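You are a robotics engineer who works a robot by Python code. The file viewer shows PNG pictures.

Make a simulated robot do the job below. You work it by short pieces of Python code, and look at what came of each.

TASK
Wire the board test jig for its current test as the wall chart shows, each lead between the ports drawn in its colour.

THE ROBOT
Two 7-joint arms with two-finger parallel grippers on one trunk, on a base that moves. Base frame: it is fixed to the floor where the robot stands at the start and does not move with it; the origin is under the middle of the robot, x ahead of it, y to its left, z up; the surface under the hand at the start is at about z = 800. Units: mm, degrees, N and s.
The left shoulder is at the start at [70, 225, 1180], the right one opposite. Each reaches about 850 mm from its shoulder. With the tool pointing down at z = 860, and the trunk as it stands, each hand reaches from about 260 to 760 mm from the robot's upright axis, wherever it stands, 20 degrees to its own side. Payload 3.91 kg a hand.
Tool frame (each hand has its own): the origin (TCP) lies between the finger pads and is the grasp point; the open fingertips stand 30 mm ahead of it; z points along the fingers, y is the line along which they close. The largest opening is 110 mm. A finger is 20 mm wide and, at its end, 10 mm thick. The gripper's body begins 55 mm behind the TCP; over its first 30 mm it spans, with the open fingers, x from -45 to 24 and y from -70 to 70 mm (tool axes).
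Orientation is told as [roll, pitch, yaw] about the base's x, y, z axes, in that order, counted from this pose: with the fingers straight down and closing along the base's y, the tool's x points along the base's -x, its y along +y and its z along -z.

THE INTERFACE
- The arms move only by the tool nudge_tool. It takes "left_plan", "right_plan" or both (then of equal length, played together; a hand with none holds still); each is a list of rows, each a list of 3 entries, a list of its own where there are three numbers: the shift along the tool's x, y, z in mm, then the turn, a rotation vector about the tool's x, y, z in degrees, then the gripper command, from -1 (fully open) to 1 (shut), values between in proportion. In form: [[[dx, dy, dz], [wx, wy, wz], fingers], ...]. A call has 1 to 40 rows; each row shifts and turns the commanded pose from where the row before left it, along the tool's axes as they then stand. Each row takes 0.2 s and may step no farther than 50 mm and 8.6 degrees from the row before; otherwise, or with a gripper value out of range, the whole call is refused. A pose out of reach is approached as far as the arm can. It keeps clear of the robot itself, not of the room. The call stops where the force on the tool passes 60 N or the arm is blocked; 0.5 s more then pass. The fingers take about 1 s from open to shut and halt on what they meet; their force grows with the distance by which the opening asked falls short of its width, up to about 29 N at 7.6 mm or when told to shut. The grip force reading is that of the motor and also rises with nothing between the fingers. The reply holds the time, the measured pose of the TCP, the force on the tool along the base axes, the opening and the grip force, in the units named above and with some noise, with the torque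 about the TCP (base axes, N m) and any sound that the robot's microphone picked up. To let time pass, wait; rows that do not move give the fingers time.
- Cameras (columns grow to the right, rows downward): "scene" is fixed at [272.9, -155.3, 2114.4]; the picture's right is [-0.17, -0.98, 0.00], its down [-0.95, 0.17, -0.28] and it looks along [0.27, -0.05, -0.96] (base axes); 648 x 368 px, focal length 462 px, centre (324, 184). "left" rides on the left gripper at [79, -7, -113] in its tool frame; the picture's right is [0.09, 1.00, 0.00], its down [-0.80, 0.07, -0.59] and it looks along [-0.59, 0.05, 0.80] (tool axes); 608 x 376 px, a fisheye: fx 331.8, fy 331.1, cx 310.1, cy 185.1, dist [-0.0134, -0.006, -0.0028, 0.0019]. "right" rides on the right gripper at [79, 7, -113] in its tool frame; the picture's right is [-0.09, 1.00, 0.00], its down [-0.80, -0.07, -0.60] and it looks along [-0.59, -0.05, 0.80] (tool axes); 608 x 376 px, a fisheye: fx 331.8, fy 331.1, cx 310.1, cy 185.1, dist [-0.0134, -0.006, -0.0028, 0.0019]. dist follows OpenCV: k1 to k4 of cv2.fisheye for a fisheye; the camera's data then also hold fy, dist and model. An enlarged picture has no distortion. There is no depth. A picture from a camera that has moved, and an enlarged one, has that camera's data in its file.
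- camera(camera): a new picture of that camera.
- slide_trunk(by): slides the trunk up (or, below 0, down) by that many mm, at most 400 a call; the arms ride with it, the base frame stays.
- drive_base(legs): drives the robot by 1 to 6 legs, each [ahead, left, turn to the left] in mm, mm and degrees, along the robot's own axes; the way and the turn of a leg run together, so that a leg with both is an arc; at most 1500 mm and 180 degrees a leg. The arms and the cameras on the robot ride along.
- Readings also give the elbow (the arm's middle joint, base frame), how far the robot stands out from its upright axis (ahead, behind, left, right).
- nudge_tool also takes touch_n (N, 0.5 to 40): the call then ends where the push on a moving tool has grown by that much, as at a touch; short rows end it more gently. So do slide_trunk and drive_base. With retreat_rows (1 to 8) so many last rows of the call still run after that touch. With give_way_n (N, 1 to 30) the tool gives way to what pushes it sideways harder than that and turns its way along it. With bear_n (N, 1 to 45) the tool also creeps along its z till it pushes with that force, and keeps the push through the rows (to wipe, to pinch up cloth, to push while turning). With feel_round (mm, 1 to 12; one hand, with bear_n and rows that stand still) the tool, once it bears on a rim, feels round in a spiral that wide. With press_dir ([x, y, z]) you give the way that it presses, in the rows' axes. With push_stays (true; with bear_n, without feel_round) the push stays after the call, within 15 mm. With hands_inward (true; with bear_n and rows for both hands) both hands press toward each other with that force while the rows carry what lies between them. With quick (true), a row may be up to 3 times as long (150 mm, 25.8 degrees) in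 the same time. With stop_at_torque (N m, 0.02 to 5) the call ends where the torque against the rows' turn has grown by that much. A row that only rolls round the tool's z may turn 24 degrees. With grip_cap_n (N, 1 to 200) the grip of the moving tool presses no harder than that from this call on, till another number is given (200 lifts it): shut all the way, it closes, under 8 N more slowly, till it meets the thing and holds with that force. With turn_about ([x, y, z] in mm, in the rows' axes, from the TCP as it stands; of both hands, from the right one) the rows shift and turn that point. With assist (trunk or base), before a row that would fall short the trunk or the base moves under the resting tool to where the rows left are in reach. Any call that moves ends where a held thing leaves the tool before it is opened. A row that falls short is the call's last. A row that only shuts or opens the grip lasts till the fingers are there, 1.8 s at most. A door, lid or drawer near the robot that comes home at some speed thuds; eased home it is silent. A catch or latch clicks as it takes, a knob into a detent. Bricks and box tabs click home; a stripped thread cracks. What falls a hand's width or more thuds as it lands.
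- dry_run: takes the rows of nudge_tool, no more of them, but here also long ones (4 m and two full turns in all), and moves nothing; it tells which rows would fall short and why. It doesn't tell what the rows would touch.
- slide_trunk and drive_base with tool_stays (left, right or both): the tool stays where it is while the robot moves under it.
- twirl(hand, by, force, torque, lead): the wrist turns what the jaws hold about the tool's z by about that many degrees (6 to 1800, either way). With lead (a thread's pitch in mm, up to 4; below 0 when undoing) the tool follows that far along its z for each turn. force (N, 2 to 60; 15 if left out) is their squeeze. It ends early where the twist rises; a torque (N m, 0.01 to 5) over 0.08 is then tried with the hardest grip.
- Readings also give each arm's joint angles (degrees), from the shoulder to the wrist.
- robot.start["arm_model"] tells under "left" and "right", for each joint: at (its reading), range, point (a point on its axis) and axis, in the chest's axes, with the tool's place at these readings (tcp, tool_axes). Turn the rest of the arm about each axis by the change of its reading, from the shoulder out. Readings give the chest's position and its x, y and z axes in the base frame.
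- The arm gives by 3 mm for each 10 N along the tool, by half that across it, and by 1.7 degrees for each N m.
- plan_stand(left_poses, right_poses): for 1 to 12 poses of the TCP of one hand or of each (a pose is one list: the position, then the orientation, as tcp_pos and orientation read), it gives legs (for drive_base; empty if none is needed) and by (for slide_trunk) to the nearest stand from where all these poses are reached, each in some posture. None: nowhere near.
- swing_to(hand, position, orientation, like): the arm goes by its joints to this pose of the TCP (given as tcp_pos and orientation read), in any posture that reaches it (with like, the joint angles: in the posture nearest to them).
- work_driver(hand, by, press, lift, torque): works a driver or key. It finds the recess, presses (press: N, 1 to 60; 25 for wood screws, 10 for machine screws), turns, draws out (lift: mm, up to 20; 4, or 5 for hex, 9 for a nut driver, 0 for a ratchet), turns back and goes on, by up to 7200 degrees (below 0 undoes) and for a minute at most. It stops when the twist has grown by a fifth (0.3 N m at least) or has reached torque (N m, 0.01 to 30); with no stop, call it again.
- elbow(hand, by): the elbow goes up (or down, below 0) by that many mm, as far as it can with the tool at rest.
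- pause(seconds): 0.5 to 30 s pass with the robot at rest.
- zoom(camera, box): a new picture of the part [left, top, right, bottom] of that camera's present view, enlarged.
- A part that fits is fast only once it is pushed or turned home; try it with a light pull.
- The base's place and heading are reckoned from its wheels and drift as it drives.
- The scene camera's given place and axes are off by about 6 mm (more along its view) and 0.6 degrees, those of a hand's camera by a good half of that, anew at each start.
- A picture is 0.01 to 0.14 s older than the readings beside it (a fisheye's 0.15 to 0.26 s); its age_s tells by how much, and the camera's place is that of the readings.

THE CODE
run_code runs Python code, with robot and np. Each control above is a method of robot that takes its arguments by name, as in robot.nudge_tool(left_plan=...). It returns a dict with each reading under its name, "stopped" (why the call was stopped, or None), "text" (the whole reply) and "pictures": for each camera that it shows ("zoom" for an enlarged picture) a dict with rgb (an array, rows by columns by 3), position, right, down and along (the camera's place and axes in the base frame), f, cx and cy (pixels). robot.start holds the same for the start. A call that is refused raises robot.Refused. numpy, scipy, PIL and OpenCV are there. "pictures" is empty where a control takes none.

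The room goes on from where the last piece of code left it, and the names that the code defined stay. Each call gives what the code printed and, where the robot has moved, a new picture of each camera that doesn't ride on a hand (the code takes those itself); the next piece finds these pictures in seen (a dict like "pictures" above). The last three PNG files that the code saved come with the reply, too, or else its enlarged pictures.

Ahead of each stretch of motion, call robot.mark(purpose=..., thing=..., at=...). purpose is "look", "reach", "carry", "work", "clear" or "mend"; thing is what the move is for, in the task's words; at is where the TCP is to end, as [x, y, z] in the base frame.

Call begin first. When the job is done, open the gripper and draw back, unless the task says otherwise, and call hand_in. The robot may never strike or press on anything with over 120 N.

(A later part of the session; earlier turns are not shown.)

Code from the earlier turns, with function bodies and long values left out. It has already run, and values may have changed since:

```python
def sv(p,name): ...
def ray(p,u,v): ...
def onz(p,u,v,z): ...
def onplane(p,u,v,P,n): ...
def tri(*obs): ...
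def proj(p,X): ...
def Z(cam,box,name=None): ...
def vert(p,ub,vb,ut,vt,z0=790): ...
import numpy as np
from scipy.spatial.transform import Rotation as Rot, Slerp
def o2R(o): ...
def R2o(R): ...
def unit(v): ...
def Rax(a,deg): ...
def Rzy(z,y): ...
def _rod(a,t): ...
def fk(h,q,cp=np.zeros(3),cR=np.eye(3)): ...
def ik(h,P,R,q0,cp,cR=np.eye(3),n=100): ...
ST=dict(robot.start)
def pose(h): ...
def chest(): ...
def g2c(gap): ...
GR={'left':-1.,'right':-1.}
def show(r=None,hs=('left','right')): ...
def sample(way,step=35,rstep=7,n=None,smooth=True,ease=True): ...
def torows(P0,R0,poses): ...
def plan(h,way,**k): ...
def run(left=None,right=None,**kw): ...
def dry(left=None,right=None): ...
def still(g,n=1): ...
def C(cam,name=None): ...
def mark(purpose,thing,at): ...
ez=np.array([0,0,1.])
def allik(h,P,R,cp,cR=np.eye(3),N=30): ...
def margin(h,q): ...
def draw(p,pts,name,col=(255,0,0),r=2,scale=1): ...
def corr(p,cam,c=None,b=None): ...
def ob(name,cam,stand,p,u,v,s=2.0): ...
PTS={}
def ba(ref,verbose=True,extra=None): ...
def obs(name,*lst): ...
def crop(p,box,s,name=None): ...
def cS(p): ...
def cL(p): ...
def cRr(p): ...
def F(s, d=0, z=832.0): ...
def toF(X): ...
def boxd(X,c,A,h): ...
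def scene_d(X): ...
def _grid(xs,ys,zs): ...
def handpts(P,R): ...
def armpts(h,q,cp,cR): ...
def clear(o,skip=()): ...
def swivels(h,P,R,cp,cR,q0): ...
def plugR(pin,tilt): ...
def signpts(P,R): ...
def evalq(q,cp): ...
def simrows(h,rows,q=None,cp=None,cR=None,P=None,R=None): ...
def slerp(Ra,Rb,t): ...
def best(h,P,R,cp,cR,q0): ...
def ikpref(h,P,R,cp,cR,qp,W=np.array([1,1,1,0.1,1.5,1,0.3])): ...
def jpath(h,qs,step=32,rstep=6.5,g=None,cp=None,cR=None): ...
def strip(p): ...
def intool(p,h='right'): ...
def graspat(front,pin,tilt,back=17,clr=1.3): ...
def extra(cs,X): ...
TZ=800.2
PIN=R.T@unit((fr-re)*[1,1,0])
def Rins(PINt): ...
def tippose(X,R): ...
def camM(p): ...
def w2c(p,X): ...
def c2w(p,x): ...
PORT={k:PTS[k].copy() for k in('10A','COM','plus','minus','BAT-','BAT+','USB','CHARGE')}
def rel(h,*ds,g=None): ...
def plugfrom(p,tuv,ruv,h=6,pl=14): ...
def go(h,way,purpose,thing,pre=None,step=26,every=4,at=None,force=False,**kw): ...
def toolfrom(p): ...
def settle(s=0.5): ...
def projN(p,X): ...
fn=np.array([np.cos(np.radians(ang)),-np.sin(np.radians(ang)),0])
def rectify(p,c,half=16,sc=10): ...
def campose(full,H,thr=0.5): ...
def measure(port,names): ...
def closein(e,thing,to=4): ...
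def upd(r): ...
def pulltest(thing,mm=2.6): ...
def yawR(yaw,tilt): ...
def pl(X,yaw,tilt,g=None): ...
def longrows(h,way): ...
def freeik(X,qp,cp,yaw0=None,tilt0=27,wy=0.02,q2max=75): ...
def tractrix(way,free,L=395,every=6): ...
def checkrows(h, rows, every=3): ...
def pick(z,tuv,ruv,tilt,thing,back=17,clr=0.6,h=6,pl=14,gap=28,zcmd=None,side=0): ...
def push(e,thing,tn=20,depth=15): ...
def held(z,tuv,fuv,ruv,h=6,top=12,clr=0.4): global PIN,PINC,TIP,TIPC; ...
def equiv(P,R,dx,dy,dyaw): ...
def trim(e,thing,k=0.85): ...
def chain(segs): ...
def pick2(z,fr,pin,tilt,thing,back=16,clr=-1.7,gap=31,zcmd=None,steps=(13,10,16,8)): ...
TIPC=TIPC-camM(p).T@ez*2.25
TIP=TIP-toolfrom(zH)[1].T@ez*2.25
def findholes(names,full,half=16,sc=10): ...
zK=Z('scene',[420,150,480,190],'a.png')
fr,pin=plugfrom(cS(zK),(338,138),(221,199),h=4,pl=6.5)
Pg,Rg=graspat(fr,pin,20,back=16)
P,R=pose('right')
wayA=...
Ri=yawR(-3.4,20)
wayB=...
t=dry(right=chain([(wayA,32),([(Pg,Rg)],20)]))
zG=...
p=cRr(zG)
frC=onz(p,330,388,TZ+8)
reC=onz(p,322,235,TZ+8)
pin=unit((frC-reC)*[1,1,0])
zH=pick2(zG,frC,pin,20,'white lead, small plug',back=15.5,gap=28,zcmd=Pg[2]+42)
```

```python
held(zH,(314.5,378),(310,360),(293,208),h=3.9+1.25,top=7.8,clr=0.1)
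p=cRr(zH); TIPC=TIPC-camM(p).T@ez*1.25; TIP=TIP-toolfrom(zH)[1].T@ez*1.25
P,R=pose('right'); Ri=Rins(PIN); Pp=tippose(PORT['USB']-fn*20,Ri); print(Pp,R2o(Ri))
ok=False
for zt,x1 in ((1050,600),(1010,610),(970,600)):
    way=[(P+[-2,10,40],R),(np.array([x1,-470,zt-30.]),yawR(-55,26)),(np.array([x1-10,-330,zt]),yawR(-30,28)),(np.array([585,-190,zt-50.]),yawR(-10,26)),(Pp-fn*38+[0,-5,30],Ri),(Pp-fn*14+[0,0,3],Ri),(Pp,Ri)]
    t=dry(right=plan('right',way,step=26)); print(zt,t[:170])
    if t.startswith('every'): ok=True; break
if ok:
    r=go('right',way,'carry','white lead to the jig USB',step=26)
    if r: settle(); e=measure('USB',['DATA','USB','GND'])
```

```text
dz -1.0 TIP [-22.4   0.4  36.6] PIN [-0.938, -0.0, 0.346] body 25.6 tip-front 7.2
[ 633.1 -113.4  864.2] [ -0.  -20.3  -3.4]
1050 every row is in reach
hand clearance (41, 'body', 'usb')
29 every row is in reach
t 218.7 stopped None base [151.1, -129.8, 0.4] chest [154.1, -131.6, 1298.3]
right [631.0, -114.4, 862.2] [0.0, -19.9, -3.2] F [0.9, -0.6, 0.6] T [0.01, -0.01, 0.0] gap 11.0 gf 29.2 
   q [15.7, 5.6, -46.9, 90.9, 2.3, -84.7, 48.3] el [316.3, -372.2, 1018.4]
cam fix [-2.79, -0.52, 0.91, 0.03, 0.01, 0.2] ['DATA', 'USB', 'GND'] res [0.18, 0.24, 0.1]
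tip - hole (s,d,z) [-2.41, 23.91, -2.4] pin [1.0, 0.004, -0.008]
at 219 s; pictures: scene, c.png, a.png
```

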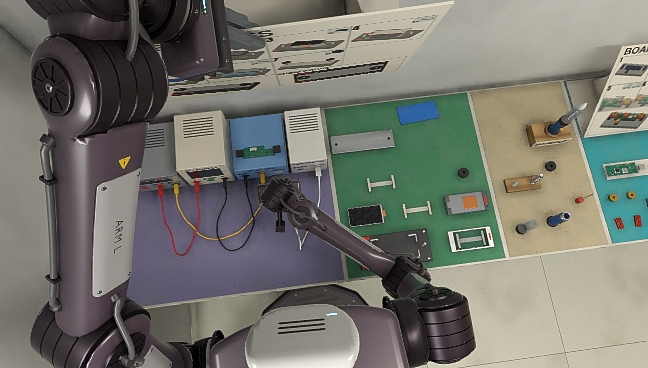

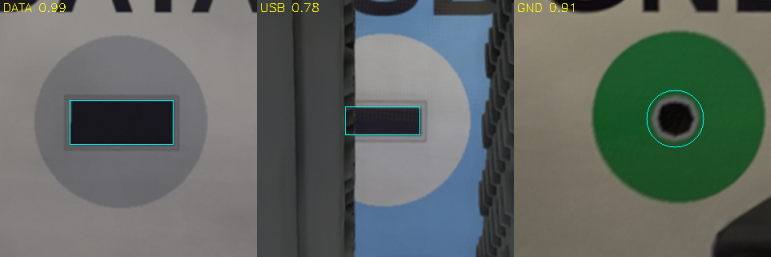

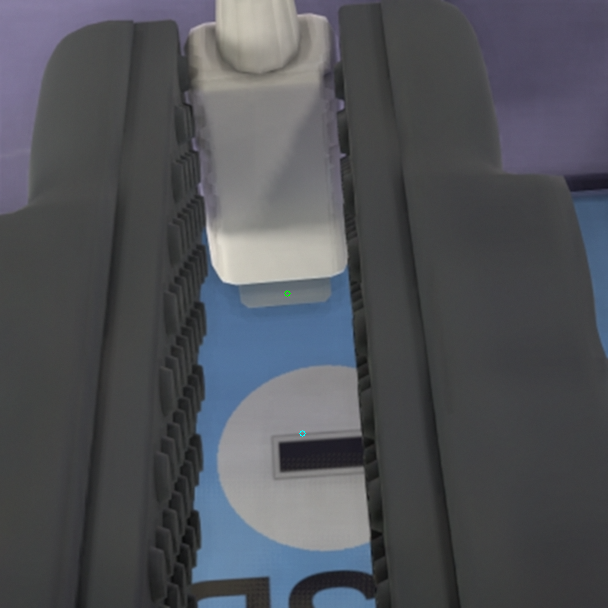

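```python
closein(e*[0.85,1,0.9],'white lead to the jig USB',to=5)
e=measure('USB',['DATA','USB','GND'])
```

```text
t 220.6 stopped None base [151.1, -129.8, 0.4] chest [154.2, -131.5, 1298.3]
right [650.3, -114.9, 864.7] [0.0, -19.9, -3.1] F [0.4, -0.4, -0.1] T [0.02, 0.01, -0.02] gap 11.0 gf 28.9 
   q [17.4, 3.7, -44.5, 87.8, 1.3, -84.2, 46.8] el [324.9, -359.1, 1016.2]
cam fix [-2.28, 0.42, -0.1, 0.17, 0.01, 0.15] ['DATA', 'USB', 'GND'] res [0.23, 0.32, 0.12]
tip - hole (s,d,z) [-1.59, 4.61, 0.99] pin [1.0, 0.004, -0.009]
at 221 s; pictures: scene, c.png, a.png
```

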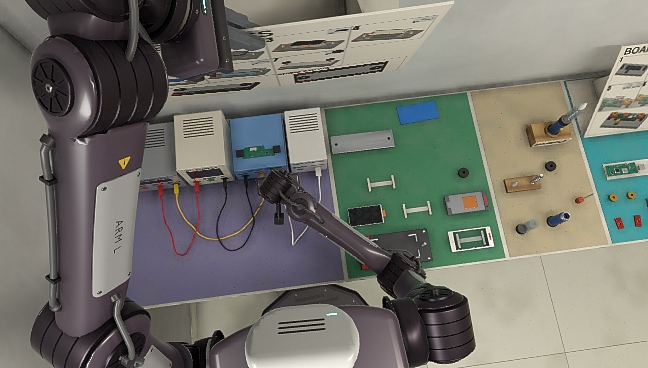

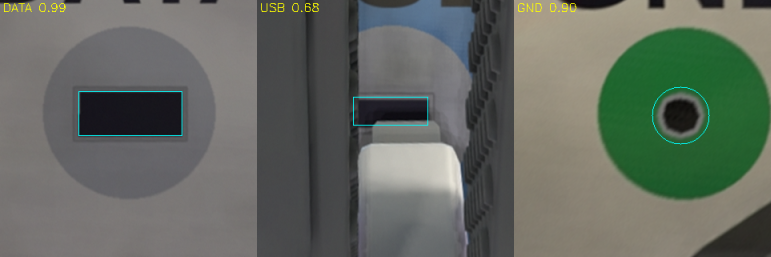

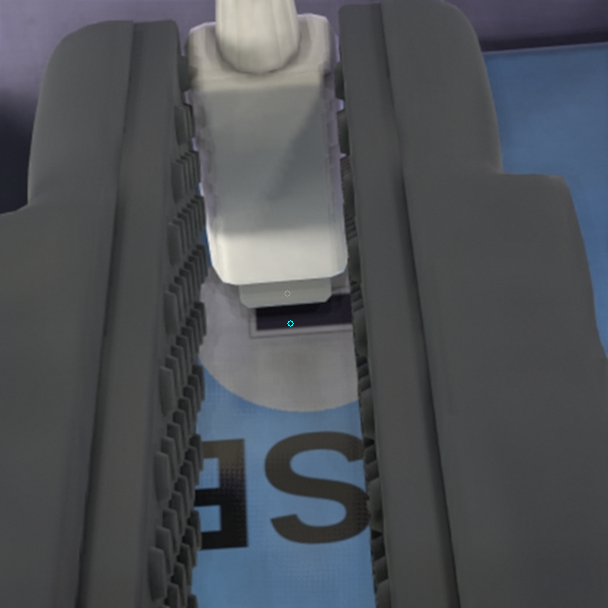

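```python
trim(np.array([-1.65,4.6,1.1]),'white lead to the jig USB',k=0.8)
e=measure('USB',['DATA','USB','GND'])
```

```text
cam fix [-1.89, 2.65, -0.45, 0.06, 0.02, -0.13] ['DATA', 'USB', 'GND'] res [0.44, 0.63, 0.19]
tip - hole (s,d,z) [0.32, 2.92, 0.33] pin [1.0, -0.001, -0.009]
at 222 s; pictures: scene, c.png, a.png
```

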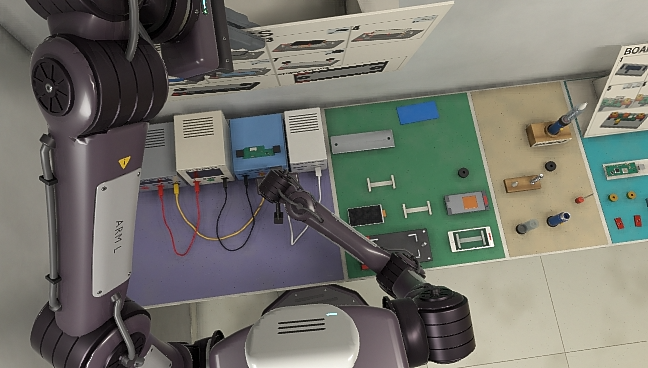

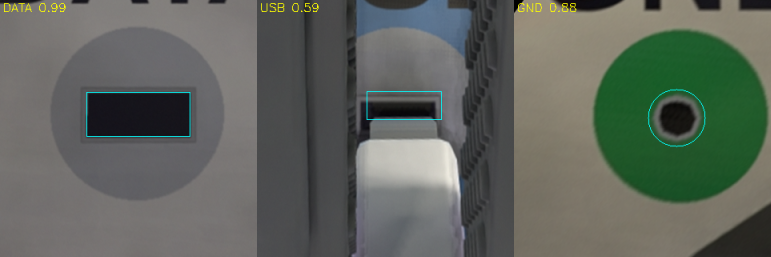

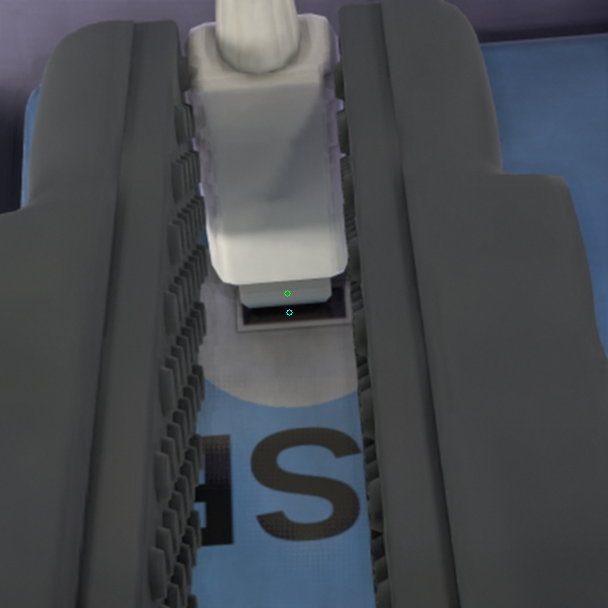

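```python
h=push(np.array([-0.4,3.0,-0.0+0.55]),'white lead into the jig USB',tn=18,depth=7)
```

```text
t 223.9 stopped stopped in row 9 (right hand): the force on the tool changed by as much as was asked; the commanded pose now lies on the row's line, as far along as the tool got base [151.3, -129.8, 0.4] chest [152.5, -131.3, 1298.1]
right [662.0, -113.0, 865.0] [-0.3, -19.4, -3.1] F [-5.3, -1.0, 1.1] T [-0.04, 0.08, -0.03] gap 11.0 gf 28.5 
   q [18.8, 2.0, -43.3, 84.8, 0.8, -84.0, 45.8] el [328.0, -357.2, 1019.0]
heard snap
went [ 2.3 -9.6  0.4]
[-5.6, -0.4, 1.5] None
at 224 s; pictures: scene, a.png
```

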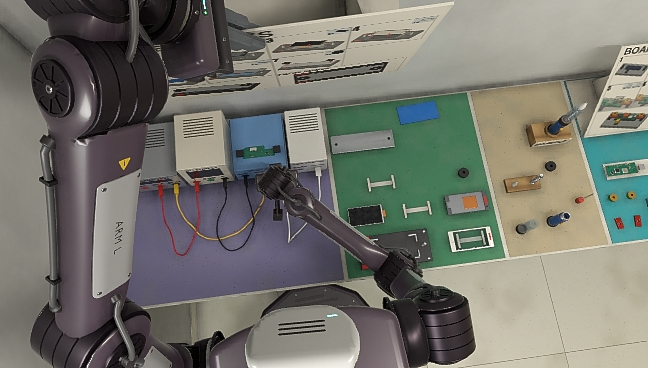

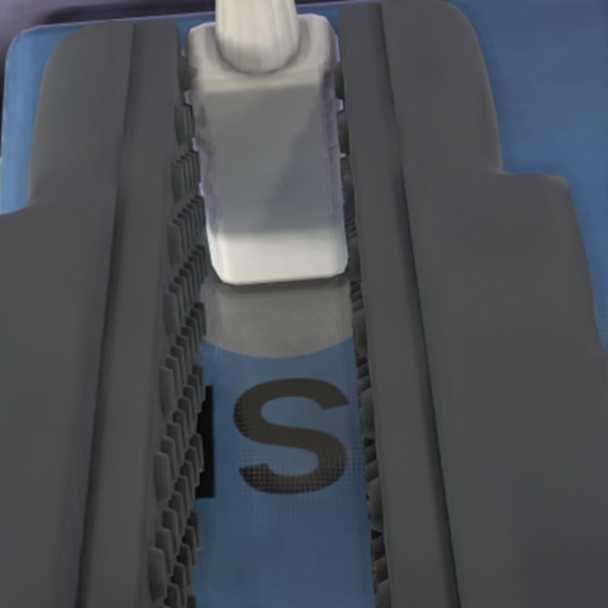

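```python
pulltest('white lead in the jig USB',mm=3.3)
f=np.array(ST['right_wrist_force'])@fn
P,R=pose('right')
if f>0.8:
    GR['right']=g2c(27)
    park=yawR(15,12)
    wayA=[(P-R[:,2]*45,R),(np.array([590,-220,950.]),slerp(R,park,0.4)),(np.array([560,-470,985.]),park,g2c(70))]
    t=dry(right=plan('right',wayA,step=30)); print(t)
    if t.startswith('every'):
        mark('clear','white lead',wayA[-1][0])
        r=run(right=still(g2c(27)))
        r=go('right',wayA,'clear','white lead',step=30)
        settle(); Z('scene',[128,160,238,222],'a.png'); Z('scene',[228,150,338,212],'c.png')
```

```text
pull force 4.4 [4.3, -1.2, 0.3] None
right hand would fall short: row 9, 10, 11, 12, 13, 14, 15, 16 (row 9: the arm would meet the robot's body; short by 29.0 mm and 1.0 degrees; another posture of the arm reaches the last pose; with assist the robot looks for a place from which the rows are in reach)
at 226 s; pictures: scene, b.png
```

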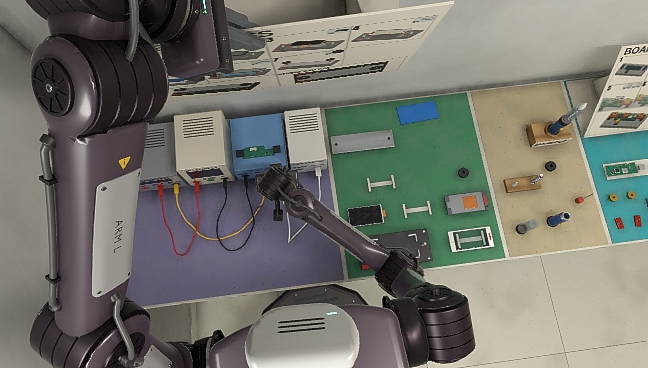

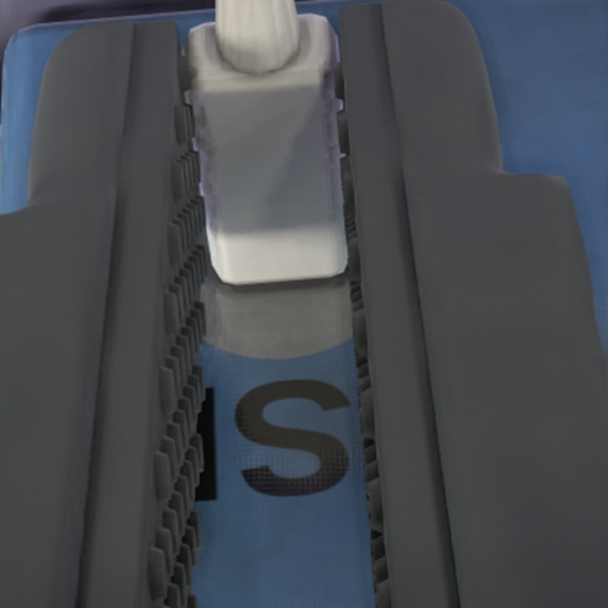

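```python
P,R=pose('right'); GR['right']=g2c(27); ok=False
for X,yw,tl in (([600,-540,960.],-40,24),([610,-580,950.],-55,24),([620,-520,930.],-50,22)):
    park=yawR(yw,tl)
    wayA=[(P-R[:,2]*45,R),(np.array([595,-230,935.]),slerp(R,park,0.45)),(np.array(X),park,g2c(70))]
    t=dry(right=plan('right',wayA,step=30)); print(t[:150])
    if t.startswith('every'): ok=True; break
if ok:
    mark('clear','white lead',wayA[-1][0])
    r=run(right=still(g2c(27)))
    r=go('right',wayA,'clear','white lead',step=30)
    settle(); Z('scene',[135,165,245,265],'a.png'); Z('scene',[228,150,338,255],'c.png')
```

```text
every row is in reach
hand clearance (42, 'body', 'usb')
18 every row is in reach
t 231.7 stopped None base [151.1, -129.8, 0.4] chest [153.5, -132.4, 1298.5]
right [600.2, -541.4, 960.9] [-0.2, -23.7, -40.2] F [0.0, 0.2, -0.1] T [0.02, 0.0, -0.01] gap 70.3 gf 0.0 
   q [-5.7, 10.5, 15.9, 117.5, 11.9, -93.3, 15.9] el [210.4, -415.7, 1004.4]
at 232 s; pictures: scene, a.png, c.png
```

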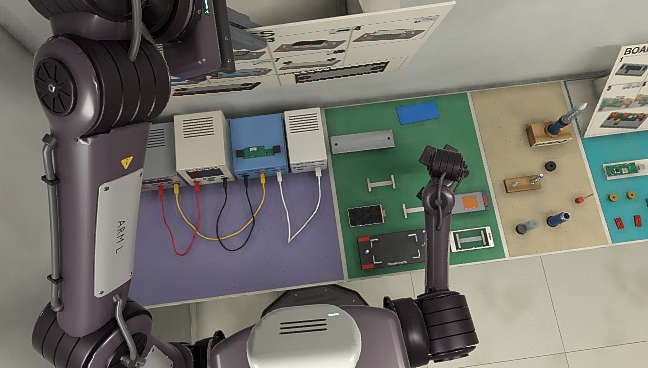

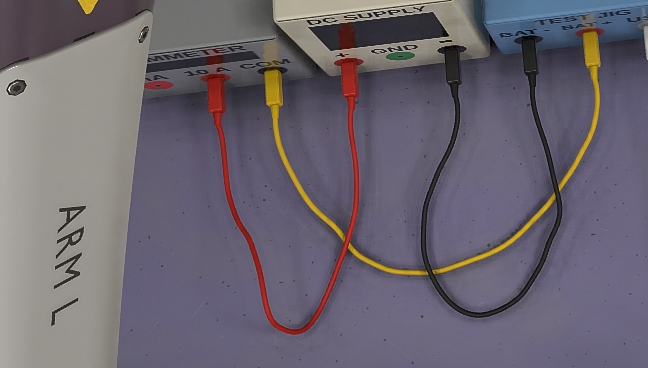

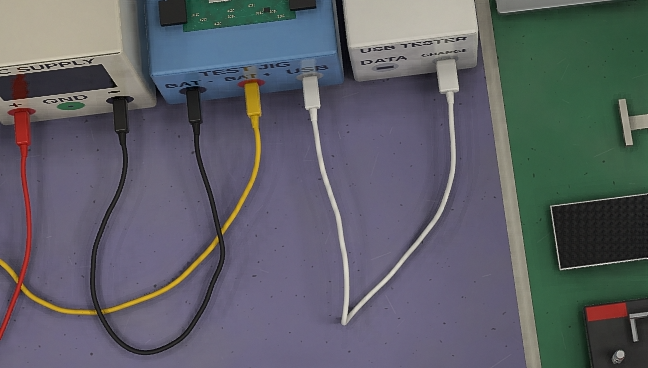

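```python
za=Z('scene',[135,165,245,265]); zb=Z('scene',[228,150,338,255])
for n,(p,u,v) in dict(red=(za,293,333),yel=(za,420,274),blk=(za,480,316),wht=(zb,345,323)).items(): print(n,toF(onz(cS(p),u,v,802)))
zLk=Z('left',[300,100,440,240],'a.png'); C('left','b.png')
```

```text
red [249.9 197.5 802. ]
yel [151.4 164.9 802. ]
blk [108.3 203.  802. ]
wht [-51.7 199.1 802. ]
at 232 s; pictures: a.png, b.png
```

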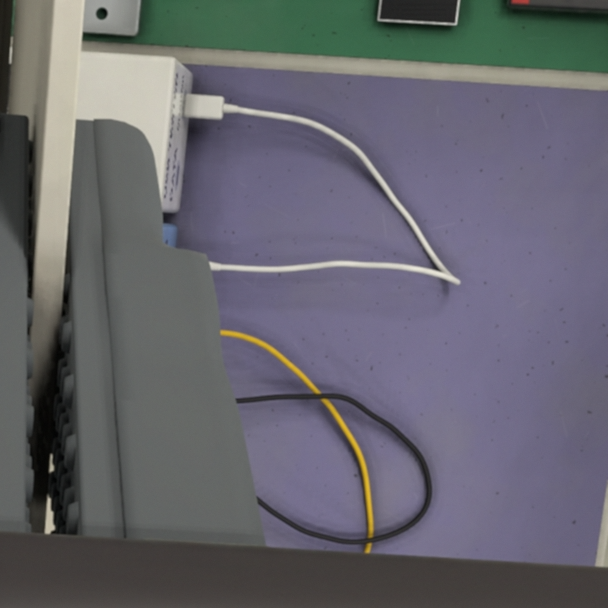

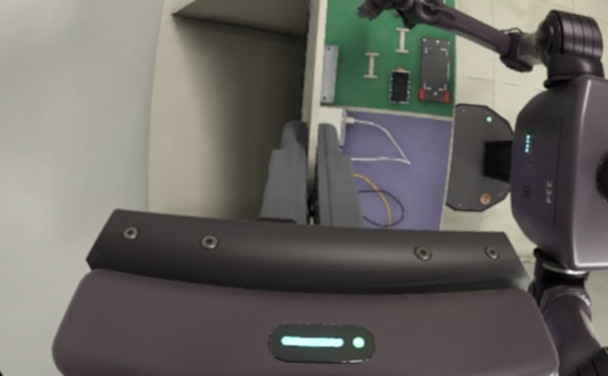

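```python
for n in ('s_bl','s_br','s_fr','s_tl','s_tr'): print(n,PTS[n],toF(PTS[n]))
w_=unit((PTS['s_bl']-PTS['s_br'])*[1,1,0]+(PTS['s_tl']-PTS['s_tr'])*[1,1,0]); n_=np.cross(w_,ez); u_=0.5*n_+0.866*ez
c0=(PTS['s_bl']+PTS['s_br'])/2; c0[2]=TZ; print(c0,np.degrees(np.arctan2(n_[1],n_[0])))
SW=np.array([c0+s*210*w_+v for s in(-1,1) for v in (0*n_,192*n_,305*u_)]+[c0+75*n_+85*ez])
SIGN0=(np.array([604.8,56.0,1057.0]),o2R([33.1,23.9,94.6])); ST_=(SW-SIGN0[0])@SIGN0[1]
def signpose(shift,rot,dz=0):
    c=c0+96*n_; A=Rax(ez,rot); return c+A@(SIGN0[0]-c)-fn*shift+ez*dz, A@SIGN0[1]
Pf,Rf=signpose(28,4.5); Pld,Rld=signpose(176,4.5)
for P_,R_ in ((Pf,Rf),(Pld,Rld)): print(P_,[toF(x).round().tolist() for x in signpts(P_,R_)[[0,1,3,4]]],np.linalg.norm(signpts(P_,R_)-SW,axis=1).round())
for bx,by in ((30,-130),(30,-90),(0,-90),(60,-130),(-10,-60)):
    cpx=np.array([bx+3,by-2,1299.]); print(bx,by)
    q=np.array([112,10,-133,72,-55,70,-120.])
    for P_,R_ in ((Pld+[0,0,150],Rld),(Pld,Rld),(Pf,Rf),(Pf-Rf[:,2]*55,Rf)):
        q,ok=ikpref('left',P_,R_,cpx,np.eye(3),q); el=fk('left',q,cpx)[2][3]; print('   ',ok,q.round(),'m',round(margin('left',q)),'wall',round(436-toF(el)[0]-82))
```

```text
s_bl [493.9 261.9 807.3] [318.3 214.6 807.3]
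s_br [ 418.7 -148.5  807.5] [-95.8 265.2 807.5]
s_fr [ 606.6 -182.5  804.7] [-118.6   75.6  804.7]
s_tl [ 640.8  237.3 1063.3] [ 302.5   66.5 1063.3]
s_tr [ 567.  -175.  1064.7] [-113.5  115.6 1064.7]
[456.3  56.7 800.2] -10.263961029137539
[ 575.4   61.9 1057. ] [[-106.0, 277.0, 800.0], [-114.0, 85.0, 800.0], [314.0, 260.0, 800.0], [306.0, 68.0, 800.0]] [15. 13. 12. 45. 45. 44. 28.]
[ 427.7   70.7 1057. ] [[-106.0, 425.0, 800.0], [-114.0, 233.0, 800.0], [314.0, 408.0, 800.0], [306.0, 216.0, 800.0]] [160. 159. 159. 193. 192. 192. 176.]
30 -130
    True [ 142.   39. -141.  100.  -72.   75. -131.] m 6 wall 35
    True [ 115.   47. -130.   99.  -67.   54. -130.] m 17 wall 4
    False [ 107.   15. -145.   53.  -68.   80. -147.] m 2 wall 139
    False [ 113.   19. -145.   57.  -59.   81. -136.] m 2 wall 120
30 -90
    True [ 138.   40. -133.  102.  -68.   72. -120.] m 14 wall -6
    True [ 113.   44. -126.  101.  -63.   52. -122.] m 21 wall -25
    True [ 106.   11. -145.   53.  -63.   82. -139.] m 2 wall 120
    False [ 112.   14. -145.   54.  -59.   83. -135.] m 2 wall 105
0 -90
    True [ 136.   34. -136.   94.  -68.   76. -124.] m 11 wall 21
    True [ 112.   39. -127.   93.  -64.   56. -125.] m 20 wall -3
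    False [ 106.   12. -145.   52.  -48.   82. -125.] m 2 wall 117
    False [ 110.   14. -145.   50.  -48.   85. -124.] m 2 wall 108
60 -130
    True [ 144.   46. -139.  107.  -73.   72. -127.] m 8 wall 9
    True [ 117.   52. -130.  106.  -67.   50. -127.] m 17 wall -15
    True [ 109.   21. -142.   63.  -68.   75. -143.] m 5 wall 113
    False [ 114.   20. -145.   61.  -68.   79. -145.] m 2 wall 114
-10 -60
    True [ 133.   31. -132.   91.  -65.   75. -119.] m 15 wall 3
    True [ 110.   35. -125.   90.  -61.   56. -121.] m 22 wall -15
    False [ 105.   10. -145.   50.  -40.   84. -116.] m 2 wall 102
    False [ 105.    8. -145.   40.  -59.   89. -134.] m 2 wall 112
at 232 s; pictures: none, as the robot has not moved
```

```python
Pld,Rld=signpose(172,4.5)
def stand_eval(bx,by,yaw,cz):
    cpx=np.array([bx,by,cz],float); cRx=Rax(ez,yaw); out=[]
    q=np.array([100,15,-125,65,-50,65,-120.])
    for P_,R_ in ((Pf-Rf[:,2]*45,Rf),(Pf,Rf),(Pld,Rld),(Pld+[0,0,120],Rld)):
        q,ok=ikpref('left',P_,R_,cpx,cRx,q); el=fk('left',q,cpx,cRx)[2][3]; out.append((ok,round(margin('left',q)),round(436-toF(el)[0]-82),q.round()))
    return out
res_=[]
for cz in (1300,1370,1430):
  for yaw in (-20,-10,0,10):
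    for bx in (20,60,100,140):
      for by in (-200,-150,-100):
        o=stand_eval(bx,by,yaw,cz)
        if all(x[0] for x in o): res_.append((min(x[1] for x in o),min(x[2] for x in o),bx,by,yaw,cz))
res_.sort(key=lambda r:-min(r[0]*5,r[1]))
for r_ in res_[:12]: print(r_)
```

```text
(7, 31, 100, -200, -20, 1430)
(4, 23, 140, -200, -20, 1430)
(2, 19, 140, -200, 10, 1370)
(2, 43, 60, -200, -20, 1430)
(11, 10, 140, -200, -10, 1430)
(2, 20, 100, -200, 0, 1430)
(2, 19, 140, -200, 10, 1430)
(1, 3, 140, -200, -10, 1370)
(8, 2, 60, -150, -20, 1430)
(4, 1, 140, -200, 0, 1430)
(2, -9, 60, -150, -20, 1370)
(2, -12, 60, -150, -10, 1370)
at 232 s; pictures: none, as the robot has not moved
```

```python
def signpose2(shift,rot,pitch,dz=0):
    P_,R_=signpose(shift,rot,dz); X=signpts(P_,R_); be=(X[1]+X[4])/2; ax=unit(X[4]-X[1]); A=Rax(ax,pitch)
    return be+A@(P_-be),A@R_
Pd,Rd=signpose2(28,4.5,6); print(Pd,signpts(Pd,Rd).round().tolist())
for cz in (1300,1360):
  for bx,by in ((110,-50),(130,-50),(150,-50),(110,-80),(130,-80),(150,-80),(150,-110)):
    cpx=np.array([bx+3,by-2,cz-1.]); s=''
    q=np.array([110,14,-131,72,-55,70,-120.])
    for P_,R_ in ((Pd,Rd),(Pf,Rf),(Pf-Rf[:,2]*50,Rf)):
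        q,ok=ikpref('left',P_,R_,cpx,np.eye(3),q); el=fk('left',q,cpx)[2][3]; s+=' | %s m%d wall%d %s'%(ok,margin('left',q),436-toF(el)[0]-82,q.round().astype(int))
    print(cz,bx,by,s)
```

```text
[ 602.4   59.1 1060.4] [[407.0, -158.0, 820.0], [597.0, -177.0, 800.0], [586.0, -176.0, 1067.0], [449.0, 260.0, 820.0], [639.0, 241.0, 800.0], [628.0, 242.0, 1067.0], [511.0, 42.0, 897.0]]
1300 110 -50  | True m13 wall51 [ 108   17 -134   67  -65   74 -129] | True m21 wall-3 [ 108   28 -125   82  -62   59 -122] | True m15 wall13 [ 114   25 -131   76  -65   68 -129]
1300 130 -50  | True m16 wall26 [ 108   22 -130   74  -64   69 -125] | True m22 wall-20 [ 109   32 -124   88  -60   57 -119] | True m18 wall-7 [ 115   29 -129   82  -64   65 -125]
1300 150 -50  | True m19 wall5 [ 109   26 -127   81  -63   65 -122] | True m23 wall-36 [ 110   35 -123   94  -59   54 -116] | True m19 wall-26 [ 116   33 -127   88  -64   62 -122]
1300 110 -80  | True m9 wall73 [ 109   18 -138   67  -66   76 -133] | True m19 wall15 [ 110   31 -128   82  -64   61 -127] | True m12 wall36 [ 115   26 -135   75  -67   70 -134]
1300 130 -80  | True m13 wall48 [ 110   23 -134   74  -66   71 -130] | True m20 wall-1 [ 110   35 -126   88  -63   58 -124] | True m14 wall14 [ 116   31 -132   82  -67   66 -131]
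1300 150 -80  | True m16 wall25 [ 110   28 -131   81  -65   67 -127] | True m21 wall-17 [ 111   38 -125   94  -62   55 -122] | True m16 wall-4 [ 117   35 -130   88  -66   63 -128]
1300 150 -110  | True m12 wall49 [ 112   29 -135   80  -67   68 -132] | True m18 wall2 [ 113   40 -128   93  -65   56 -127] | True m12 wall19 [ 119   36 -134   86  -69   64 -134]
1360 110 -50  | True m14 wall58 [  99   15 -132   61  -65   70 -132] | True m22 wall2 [ 100   27 -125   78  -59   55 -125] | True m18 wall12 [ 105   25 -129   72  -64   63 -131]
1360 130 -50  | True m18 wall33 [ 100   20 -129   69  -64   65 -128] | True m23 wall-15 [ 100   31 -123   84  -59   52 -122] | True m20 wall-7 [ 106   29 -127   79  -63   59 -127]
1360 150 -50  | True m20 wall11 [ 100   25 -126   76  -62   61 -125] | True m24 wall-30 [ 101   34 -122   90  -58   49 -120] | True m21 wall-25 [ 106   33 -125   85  -62   56 -124]
1360 110 -80  | True m11 wall77 [ 100   17 -136   61  -66   72 -136] | True m21 wall19 [ 101   30 -126   77  -63   56 -130] | True m15 wall33 [ 106   27 -132   72  -66   64 -135]
1360 130 -80  | True m15 wall52 [ 101   22 -132   69  -65   66 -133] | True m21 wall2 [ 101   33 -125   84  -61   53 -127] | True m17 wall12 [ 107   31 -129   79  -65   60 -132]
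1360 150 -80  | True m18 wall30 [ 101   27 -129   76  -64   62 -129] | True m22 wall-12 [ 102   37 -125   90  -60   50 -124] | True m19 wall-5 [ 108   35 -128   85  -64   57 -129]
1360 150 -110  | True m15 wall51 [ 102   29 -132   75  -66   63 -134] | True m20 wall6 [ 103   39 -126   89  -63   51 -130] | True m16 wall16 [ 109   37 -131   84  -67   58 -135]
at 232 s; pictures: none, as the robot has not moved
```

```python
Pd,Rd=signpose2(28,4.5,5)
for bx,by in ((75,-40),(90,-40),(75,-70),(90,-70),(105,-70),(90,-100),(105,-100),(120,-100),(120,-130)):
    cpx=np.array([bx+3,by-2,1299.]); s=''
    for P_,R_ in ((Pd,Rd),(Pf,Rf),(Pf-Rf[:,2]*45,Rf)):
        qs=swivels('left',P_,R_,cpx,np.eye(3),np.array([110,14,-135,72,-55,70,-120.]))
        qs=[q for q in qs if q[0]>85 and q[2]<-115]; qs.sort(key=lambda q:q[2])
        s+=' | '+' '.join('%d/%d/%d'%(q[2],q[4],436-toF(fk('left',q,cpx)[2][3])[0]-82) for q in qs[::2])
    print(bx,by,s)
```

```text
75 -40  | -144/-35/61 -140/-53/71 -139/-61/79 | -141/-36/29 -133/-53/26 -123/-70/26 | -144/-36/38 -139/-54/42 -133/-71/50
90 -40  | -143/-36/48 -137/-54/54 -133/-71/65 | -144/-28/21 -135/-46/14 -125/-62/9 | -143/-37/25 -136/-55/26 -129/-72/29
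75 -70  | -145/-76/120 -143/-69/109 | -144/-36/49 -136/-53/46 -127/-70/46 | -143/-54/64 -138/-71/73
90 -70  | -144/-45/71 -139/-62/79 -136/-79/93 | -143/-37/37 -134/-54/31 -124/-70/27 | -144/-46/47 -137/-64/49 -130/-80/53
105 -70  | -142/-46/57 -136/-63/60 -129/-80/66 | -142/-38/26 -132/-55/17 -121/-71/10 | -142/-47/34 -134/-65/31 -124/-80/30
90 -100  | -145/-57/98 -142/-81/121 | -143/-46/56 -133/-63/51 -122/-78/47 | -145/-56/72 -138/-73/77
105 -100  | -143/-54/81 -137/-71/86 | -141/-47/43 -131/-63/35 -119/-78/29 | -143/-56/57 -135/-73/56
120 -100  | -144/-47/66 -137/-64/65 -128/-80/65 | -140/-48/31 -129/-64/21 -116/-78/13 | -141/-57/42 -131/-74/37
120 -130  | -145/-58/91 -137/-75/92 | -140/-56/50 -128/-72/40 | -145/-60/68 -135/-77/64
at 232 s; pictures: none, as the robot has not moved
```

```python
Pld,Rld=signpose2(174,4.5,5); print(Pld,[toF(x).round().tolist() for x in signpts(Pld,Rld)[[0,1,3,4]]])
B2=np.array([66,-72,0.]); B1=B2-fn*124; print(B1)
bx,by,bh=ST['robot x, y, heading']; d=Rax(ez,-bh)@(B1-[bx,by,0])
mark('carry','sign back to its place',Pf)
r=upd(robot.drive_base(legs=[[float(d[0]),float(d[1]),0]])); settle(); show(); print(ST['stands out'])
cp,cR=chest(); q0=np.array(ST['left_joint angles'])
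qa,ok=ik('left',Pld+[0,0,25],Rld,[108,14,-139,66,-62,75,-128],cp,cR); print(qa,ok)
qb,ok=ikpref('left',Pld+[-5,-25,170],slerp(Rld,SIGN0[1],0.6),cp,cR,np.array([130,8,-138,69,-57,89,-118.])); print(qb,ok)
qm=np.array([149,3,-133,58,-50,101,-98.])
rowsL,qq=jpath('left',[q0,qm,qb,qa],step=30); print(len(rowsL))
for qd in qq[::2]+[qq[-1]]:
    e=evalq(qd,cp); X=e[8]; print(qd.round(),e[5].round(),'wallL',round(e[1]),'x',X[:,0].min().round(),X[:,0].max().round(),'y',X[:,1].min().round(),X[:,1].max().round(),'z',X[:,2].min().round(),'M',round(e[3],2))
print(dry(left=rowsL))
```

```text
[ 452.1   68.3 1060. ] [[-106.0, 422.0, 817.0], [-114.0, 231.0, 800.0], [313.0, 405.0, 817.0], [306.0, 214.0, 800.0]]
[-57.8 -64.6   0. ]
t 235.0 stopped None base [-52.2, -68.6, 0.0] chest [-49.9, -69.2, 1298.3]
left [380.2, -70.4, 1668.0] [-18.5, 27.8, 78.7] F [-0.8, -0.6, -2.7] T [0.08, 0.23, 0.03] gap 2.8 gf 29.2 
   q [166.8, 0.1, -136.9, 38.9, -23.5, 102.1, -78.8] el [99.1, 141.9, 1585.1]
right [394.0, -479.4, 960.6] [0.0, -23.9, -40.3] F [0.6, -0.2, 0.3] T [0.02, 0.01, 0.03] gap 70.3 gf 0.1 
   q [-5.8, 10.5, 15.9, 117.6, 11.9, -93.4, 15.9] el [5.5, -352.1, 1002.9]
[491.0, 265.0, 290.0, 460.0]
[ 112.7   15.5 -141.2   65.8  -62.1   80.8 -130.8] True
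[ 132.7   13.3 -145.    72.7  -51.    92.8 -117.4] False
23
[ 166.    0. -136.   40.  -26.  102.  -80.] [ 378.  -71. 1659.] wallL 175 x 365.0 598.0 y -321.0 113.0 z 1368.0 M 0.17
[ 162.    0. -134.   44.  -34.  102.  -84.] [ 394.  -80. 1609.] wallL 173 x 388.0 584.0 y -328.0 105.0 z 1308.0 M 0.1
[ 158.    1. -133.   49.  -42.  102.  -88.] [ 409.  -82. 1553.] wallL 168 x 386.0 563.0 y -326.0 103.0 z 1252.0 M 0.03
[ 153.    2. -133.   54.  -48.  101.  -93.] [ 419.  -79. 1496.] wallL 162 x 355.0 546.0 y -320.0 105.0 z 1204.0 M 0.03
[ 148.    3. -133.   59.  -50.  101.  -99.] [ 425.  -74. 1438.] wallL 154 x 315.0 537.0 y -318.0 116.0 z 1156.0 M 0.08
[ 144.    6. -136.   63.  -50.  100. -104.] [ 434.  -51. 1386.] wallL 141 x 296.0 534.0 y -294.0 145.0 z 1112.0 M 0.12
[ 141.    8. -139.   67.  -51.   98. -108.] [ 442.  -20. 1337.] wallL 125 x 287.0 529.0 y -260.0 181.0 z 1069.0 M 0.14
[ 138.   11. -142.   71.  -51.   96. -112.] [ 446.   12. 1289.] wallL 110 x 277.0 520.0 y -226.0 215.0 z 1027.0 M 0.16
[ 133.   13. -145.   73.  -51.   93. -117.] [ 446.   39. 1237.] wallL 96 x 264.0 512.0 y -201.0 241.0 z 979.0 M 0.18
[ 126.   14. -145.   72.  -53.   89. -122.] [ 448.   51. 1180.] wallL 89 x 254.0 509.0 y -194.0 251.0 z 917.0 M 0.19
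[ 119.   15. -143.   69.  -58.   85. -127.] [ 449.   62. 1123.] wallL 84 x 254.0 499.0 y -179.0 263.0 z 861.0 M 0.21
[ 113.   15. -141.   66.  -62.   81. -131.] [ 453.   66. 1086.] wallL 83 x 262.0 496.0 y -171.0 267.0 z 826.0 M 0.21
[ 113.   15. -141.   66.  -62.   81. -131.] [ 453.   66. 1086.] wallL 83 x 262.0 496.0 y -171.0 267.0 z 826.0 M 0.21
every row is in reach
at 235 s; pictures: scene
```

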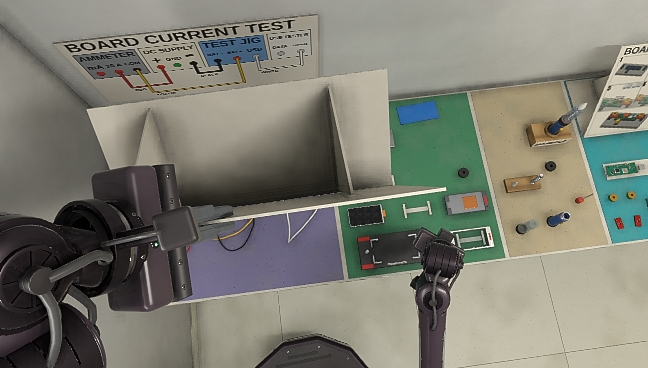

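```python
mark('carry','sign back to its place',Pld)
r=run(left=rowsL); settle(); show(); print(ST['stands out'])
P,R=pose('left'); print(Pld+[0,0,25]-P,Rot.from_matrix(Rld@R.T).as_rotvec(degrees=True).round(2).tolist())
print([toF(x).round(1).tolist() for x in signpts(P,R)[[0,1,3,4]]])
L7=C('left','a.png'); Z('scene',[110,150,340,310],'b.png')
```

```text
t 240.7 stopped None base [-52.3, -68.6, 0.0] chest [-48.5, -69.1, 1296.9]
left [457.1, 65.7, 1083.3] [38.3, 22.3, 101.1] F [-0.4, 0.3, -2.8] T [0.05, -0.22, 0.04] gap 2.8 gf 28.6 
   q [116.5, 17.1, -146.0, 71.4, -42.3, 81.3, -113.9] el [284.3, 236.7, 1410.6]
right [395.6, -478.0, 961.8] [-0.1, -23.9, -40.3] F [0.1, -0.4, -0.3] T [0.02, 0.03, -0.01] gap 70.3 gf 0.1 
   q [-5.8, 10.5, 16.1, 117.8, 11.9, -93.6, 15.8] el [9.8, -353.2, 1002.4]
[680.0, 265.0, 379.0, 460.0]
[-5.   2.6  1.7] [-0.23, -0.01, 0.05]
[[-107.3, 417.6, 839.4], [-115.2, 226.5, 822.5], [312.3, 400.0, 841.1], [304.4, 208.9, 824.2]]
at 241 s; pictures: scene, a.png, b.png
```

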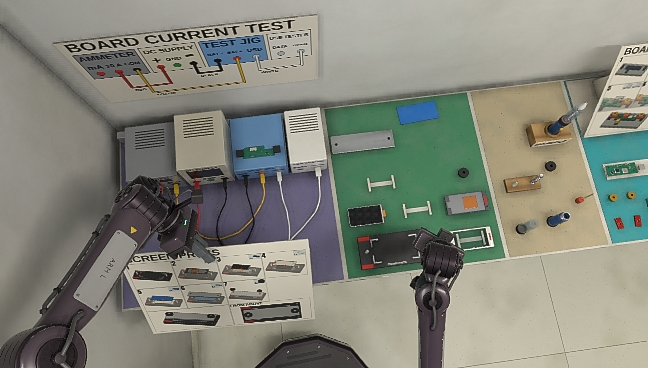

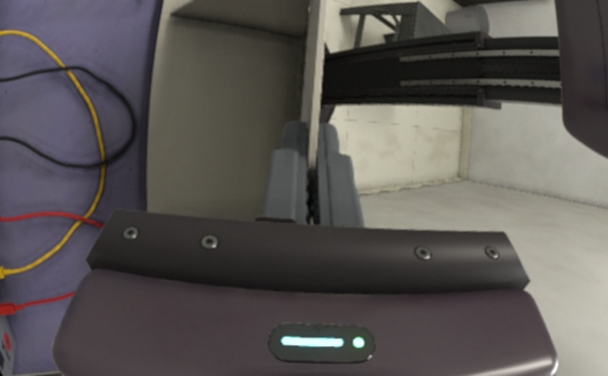

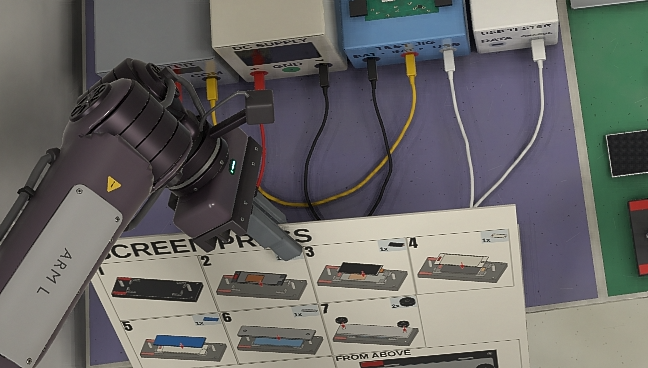

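```python
P,R=pose('left')
mark('carry','sign back to its place',Pld)
rows=plan('left',[(Pld+[0,0,8],Rld)],n=3,ease=False)+rel('left',*[[0,0,-2]]*7)
print(dry(left=rows))
r=run(left=rows,touch_n=2); show(r,('left',)); settle(1.0); show(None,('left',))
P,R=pose('left'); print([toF(x).round(1).tolist() for x in signpts(P,R)[[0,1,3,4]]])
zLf=Z('left',[60,0,260,220],'a.png')
```

```text
every row is in reach
t 243.1 stopped stopped in row 9 (left hand): the force on the tool changed by as much as was asked; the commanded pose now lies on the row's line, as far along as the tool got base [-52.3, -68.6, 0.0] chest [-48.7, -69.3, 1296.9]
left [451.1, 67.9, 1059.9] [38.6, 22.5, 101.2] F [0.1, -0.3, 0.2] T [0.13, -0.26, -0.03] gap 2.8 gf 28.9 
   q [114.0, 18.3, -145.5, 72.3, -41.2, 78.6, -113.9] el [284.7, 241.6, 1400.2]
t 244.1 stopped None base [-52.3, -68.6, 0.0] chest [-48.8, -69.4, 1296.9]
left [450.7, 69.2, 1060.1] [38.6, 22.5, 101.2] F [0.7, -0.5, -1.1] T [-0.03, -0.26, 0.05] gap 2.8 gf 29.3 
   q [114.1, 18.3, -145.5, 72.3, -41.2, 78.5, -113.9] el [284.7, 241.6, 1400.2]
[[-105.3, 425.2, 817.9], [-113.3, 234.1, 800.4], [314.4, 407.5, 817.6], [306.3, 216.5, 800.1]]
at 244 s; pictures: scene, a.png
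```

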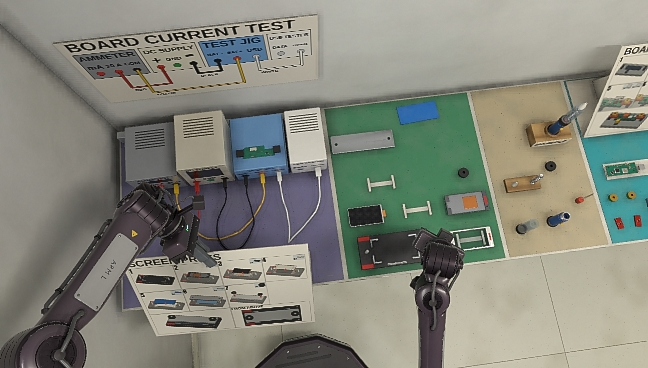

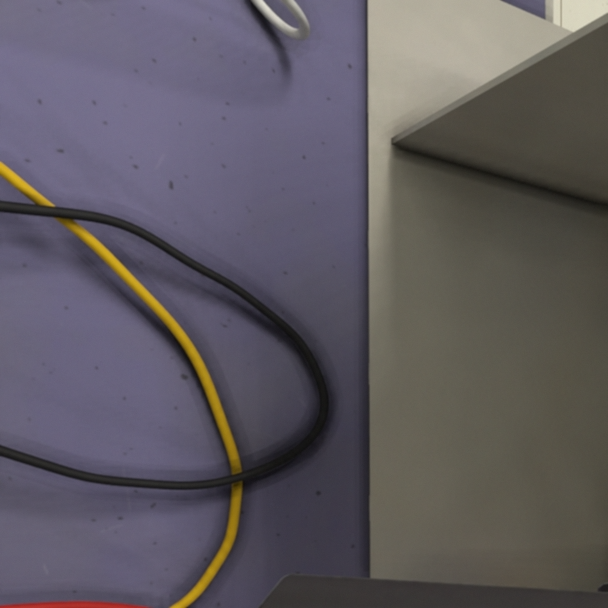

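```python
mark('carry','sign back to its place',Pf)
d=Rax(ez,-ST['robot x, y, heading'][2])@(fn*72)
r=upd(robot.drive_base(legs=[[float(d[0]),float(d[1]),0]],touch_n=6)); show(r,('left',)); settle(); show(None,('left',))
P,R=pose('left'); print([toF(x).round(1).tolist() for x in signpts(P,R)[[0,1,3,4]]])
Z('left',[0,0,260,260],'a.png'); Z('scene',[130,150,340,270],'b.png')
```

```text
t 246.0 stopped None base [18.6, -72.8, 0.2] chest [26.7, -73.3, 1297.2]
left [524.9, 65.3, 1061.0] [39.2, 22.4, 101.4] F [-1.9, -0.2, -0.3] T [0.06, 0.1, -0.01] gap 2.8 gf 28.4 
   q [114.0, 18.0, -145.9, 72.0, -41.2, 79.4, -113.9] el [358.9, 234.0, 1399.5]
t 246.6 stopped None base [18.3, -72.7, 0.2] chest [25.9, -72.2, 1297.0]
left [524.8, 65.5, 1061.0] [39.3, 22.3, 101.5] F [-0.2, 0.4, -0.7] T [0.06, -0.2, -0.05] gap 2.8 gf 29.1 
   q [113.8, 17.7, -146.0, 71.5, -41.1, 79.7, -113.9] el [360.7, 234.1, 1396.9]
[[-104.5, 353.7, 820.8], [-112.5, 162.9, 801.0], [315.1, 336.3, 820.5], [307.2, 145.4, 800.7]]
at 247 s; pictures: scene, a.png, b.png
```

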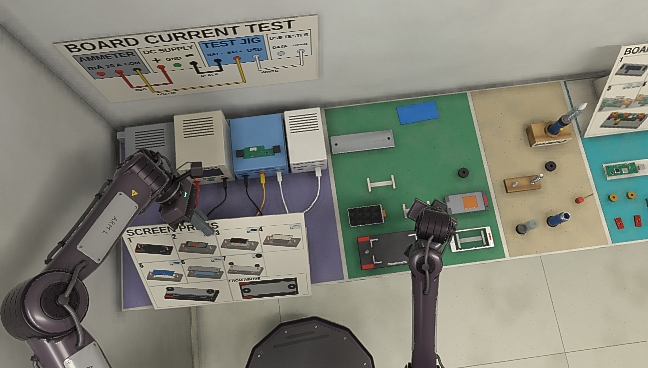

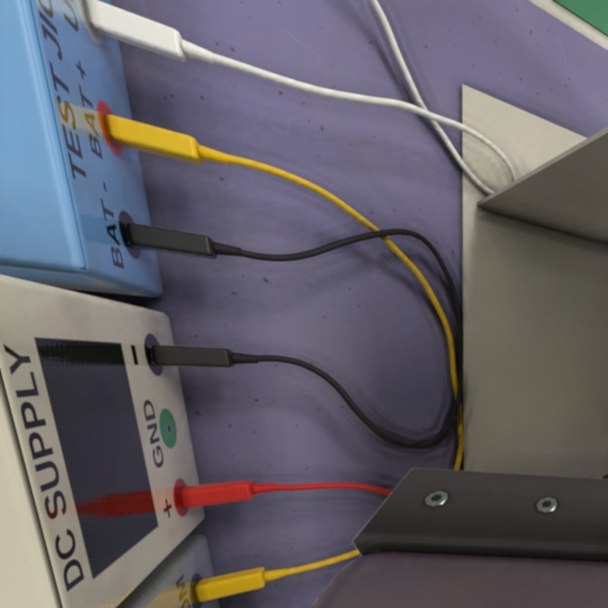

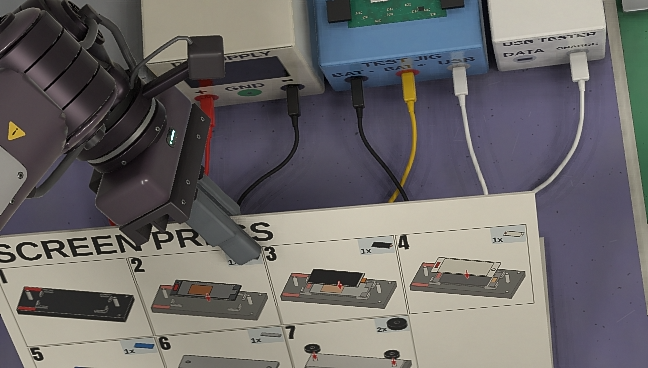

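```python
d=Rax(ez,-ST['robot x, y, heading'][2])@(fn*48)
r=upd(robot.drive_base(legs=[[float(d[0]),float(d[1]),0]],touch_n=6)); show(r,('left',)); settle(); show(None,('left',))
P,R=pose('left'); print([toF(x).round(1).tolist() for x in signpts(P,R)[[0,1,3,4]]],ST['stands out'])
Z('left',[0,0,260,260],'a.png'); Z('scene',[130,150,340,270],'b.png')
```

```text
t 248.5 stopped None base [67.3, -71.3, 0.2] chest [72.4, -76.2, 1297.1]
left [570.7, 61.4, 1060.3] [40.1, 22.0, 101.7] F [-1.8, 0.6, 0.2] T [0.14, 0.14, 0.03] gap 2.8 gf 29.2 
   q [113.6, 17.2, -146.4, 71.1, -41.1, 80.7, -113.9] el [409.0, 230.9, 1400.0]
t 249.0 stopped None base [67.2, -71.3, 0.2] chest [72.9, -76.4, 1297.2]
left [571.8, 61.5, 1060.9] [40.4, 22.0, 101.7] F [-1.0, -0.9, 2.3] T [0.01, -0.08, 0.02] gap 2.8 gf 29.3 
   q [113.5, 16.9, -146.6, 70.6, -41.0, 81.2, -113.8] el [409.7, 227.0, 1398.1]
[[-104.9, 311.8, 824.1], [-113.6, 121.4, 800.7], [314.6, 292.8, 823.6], [306.0, 102.4, 800.2]] [678.0, 265.0, 378.0, 460.0]
at 249 s; pictures: scene, a.png, b.png
```

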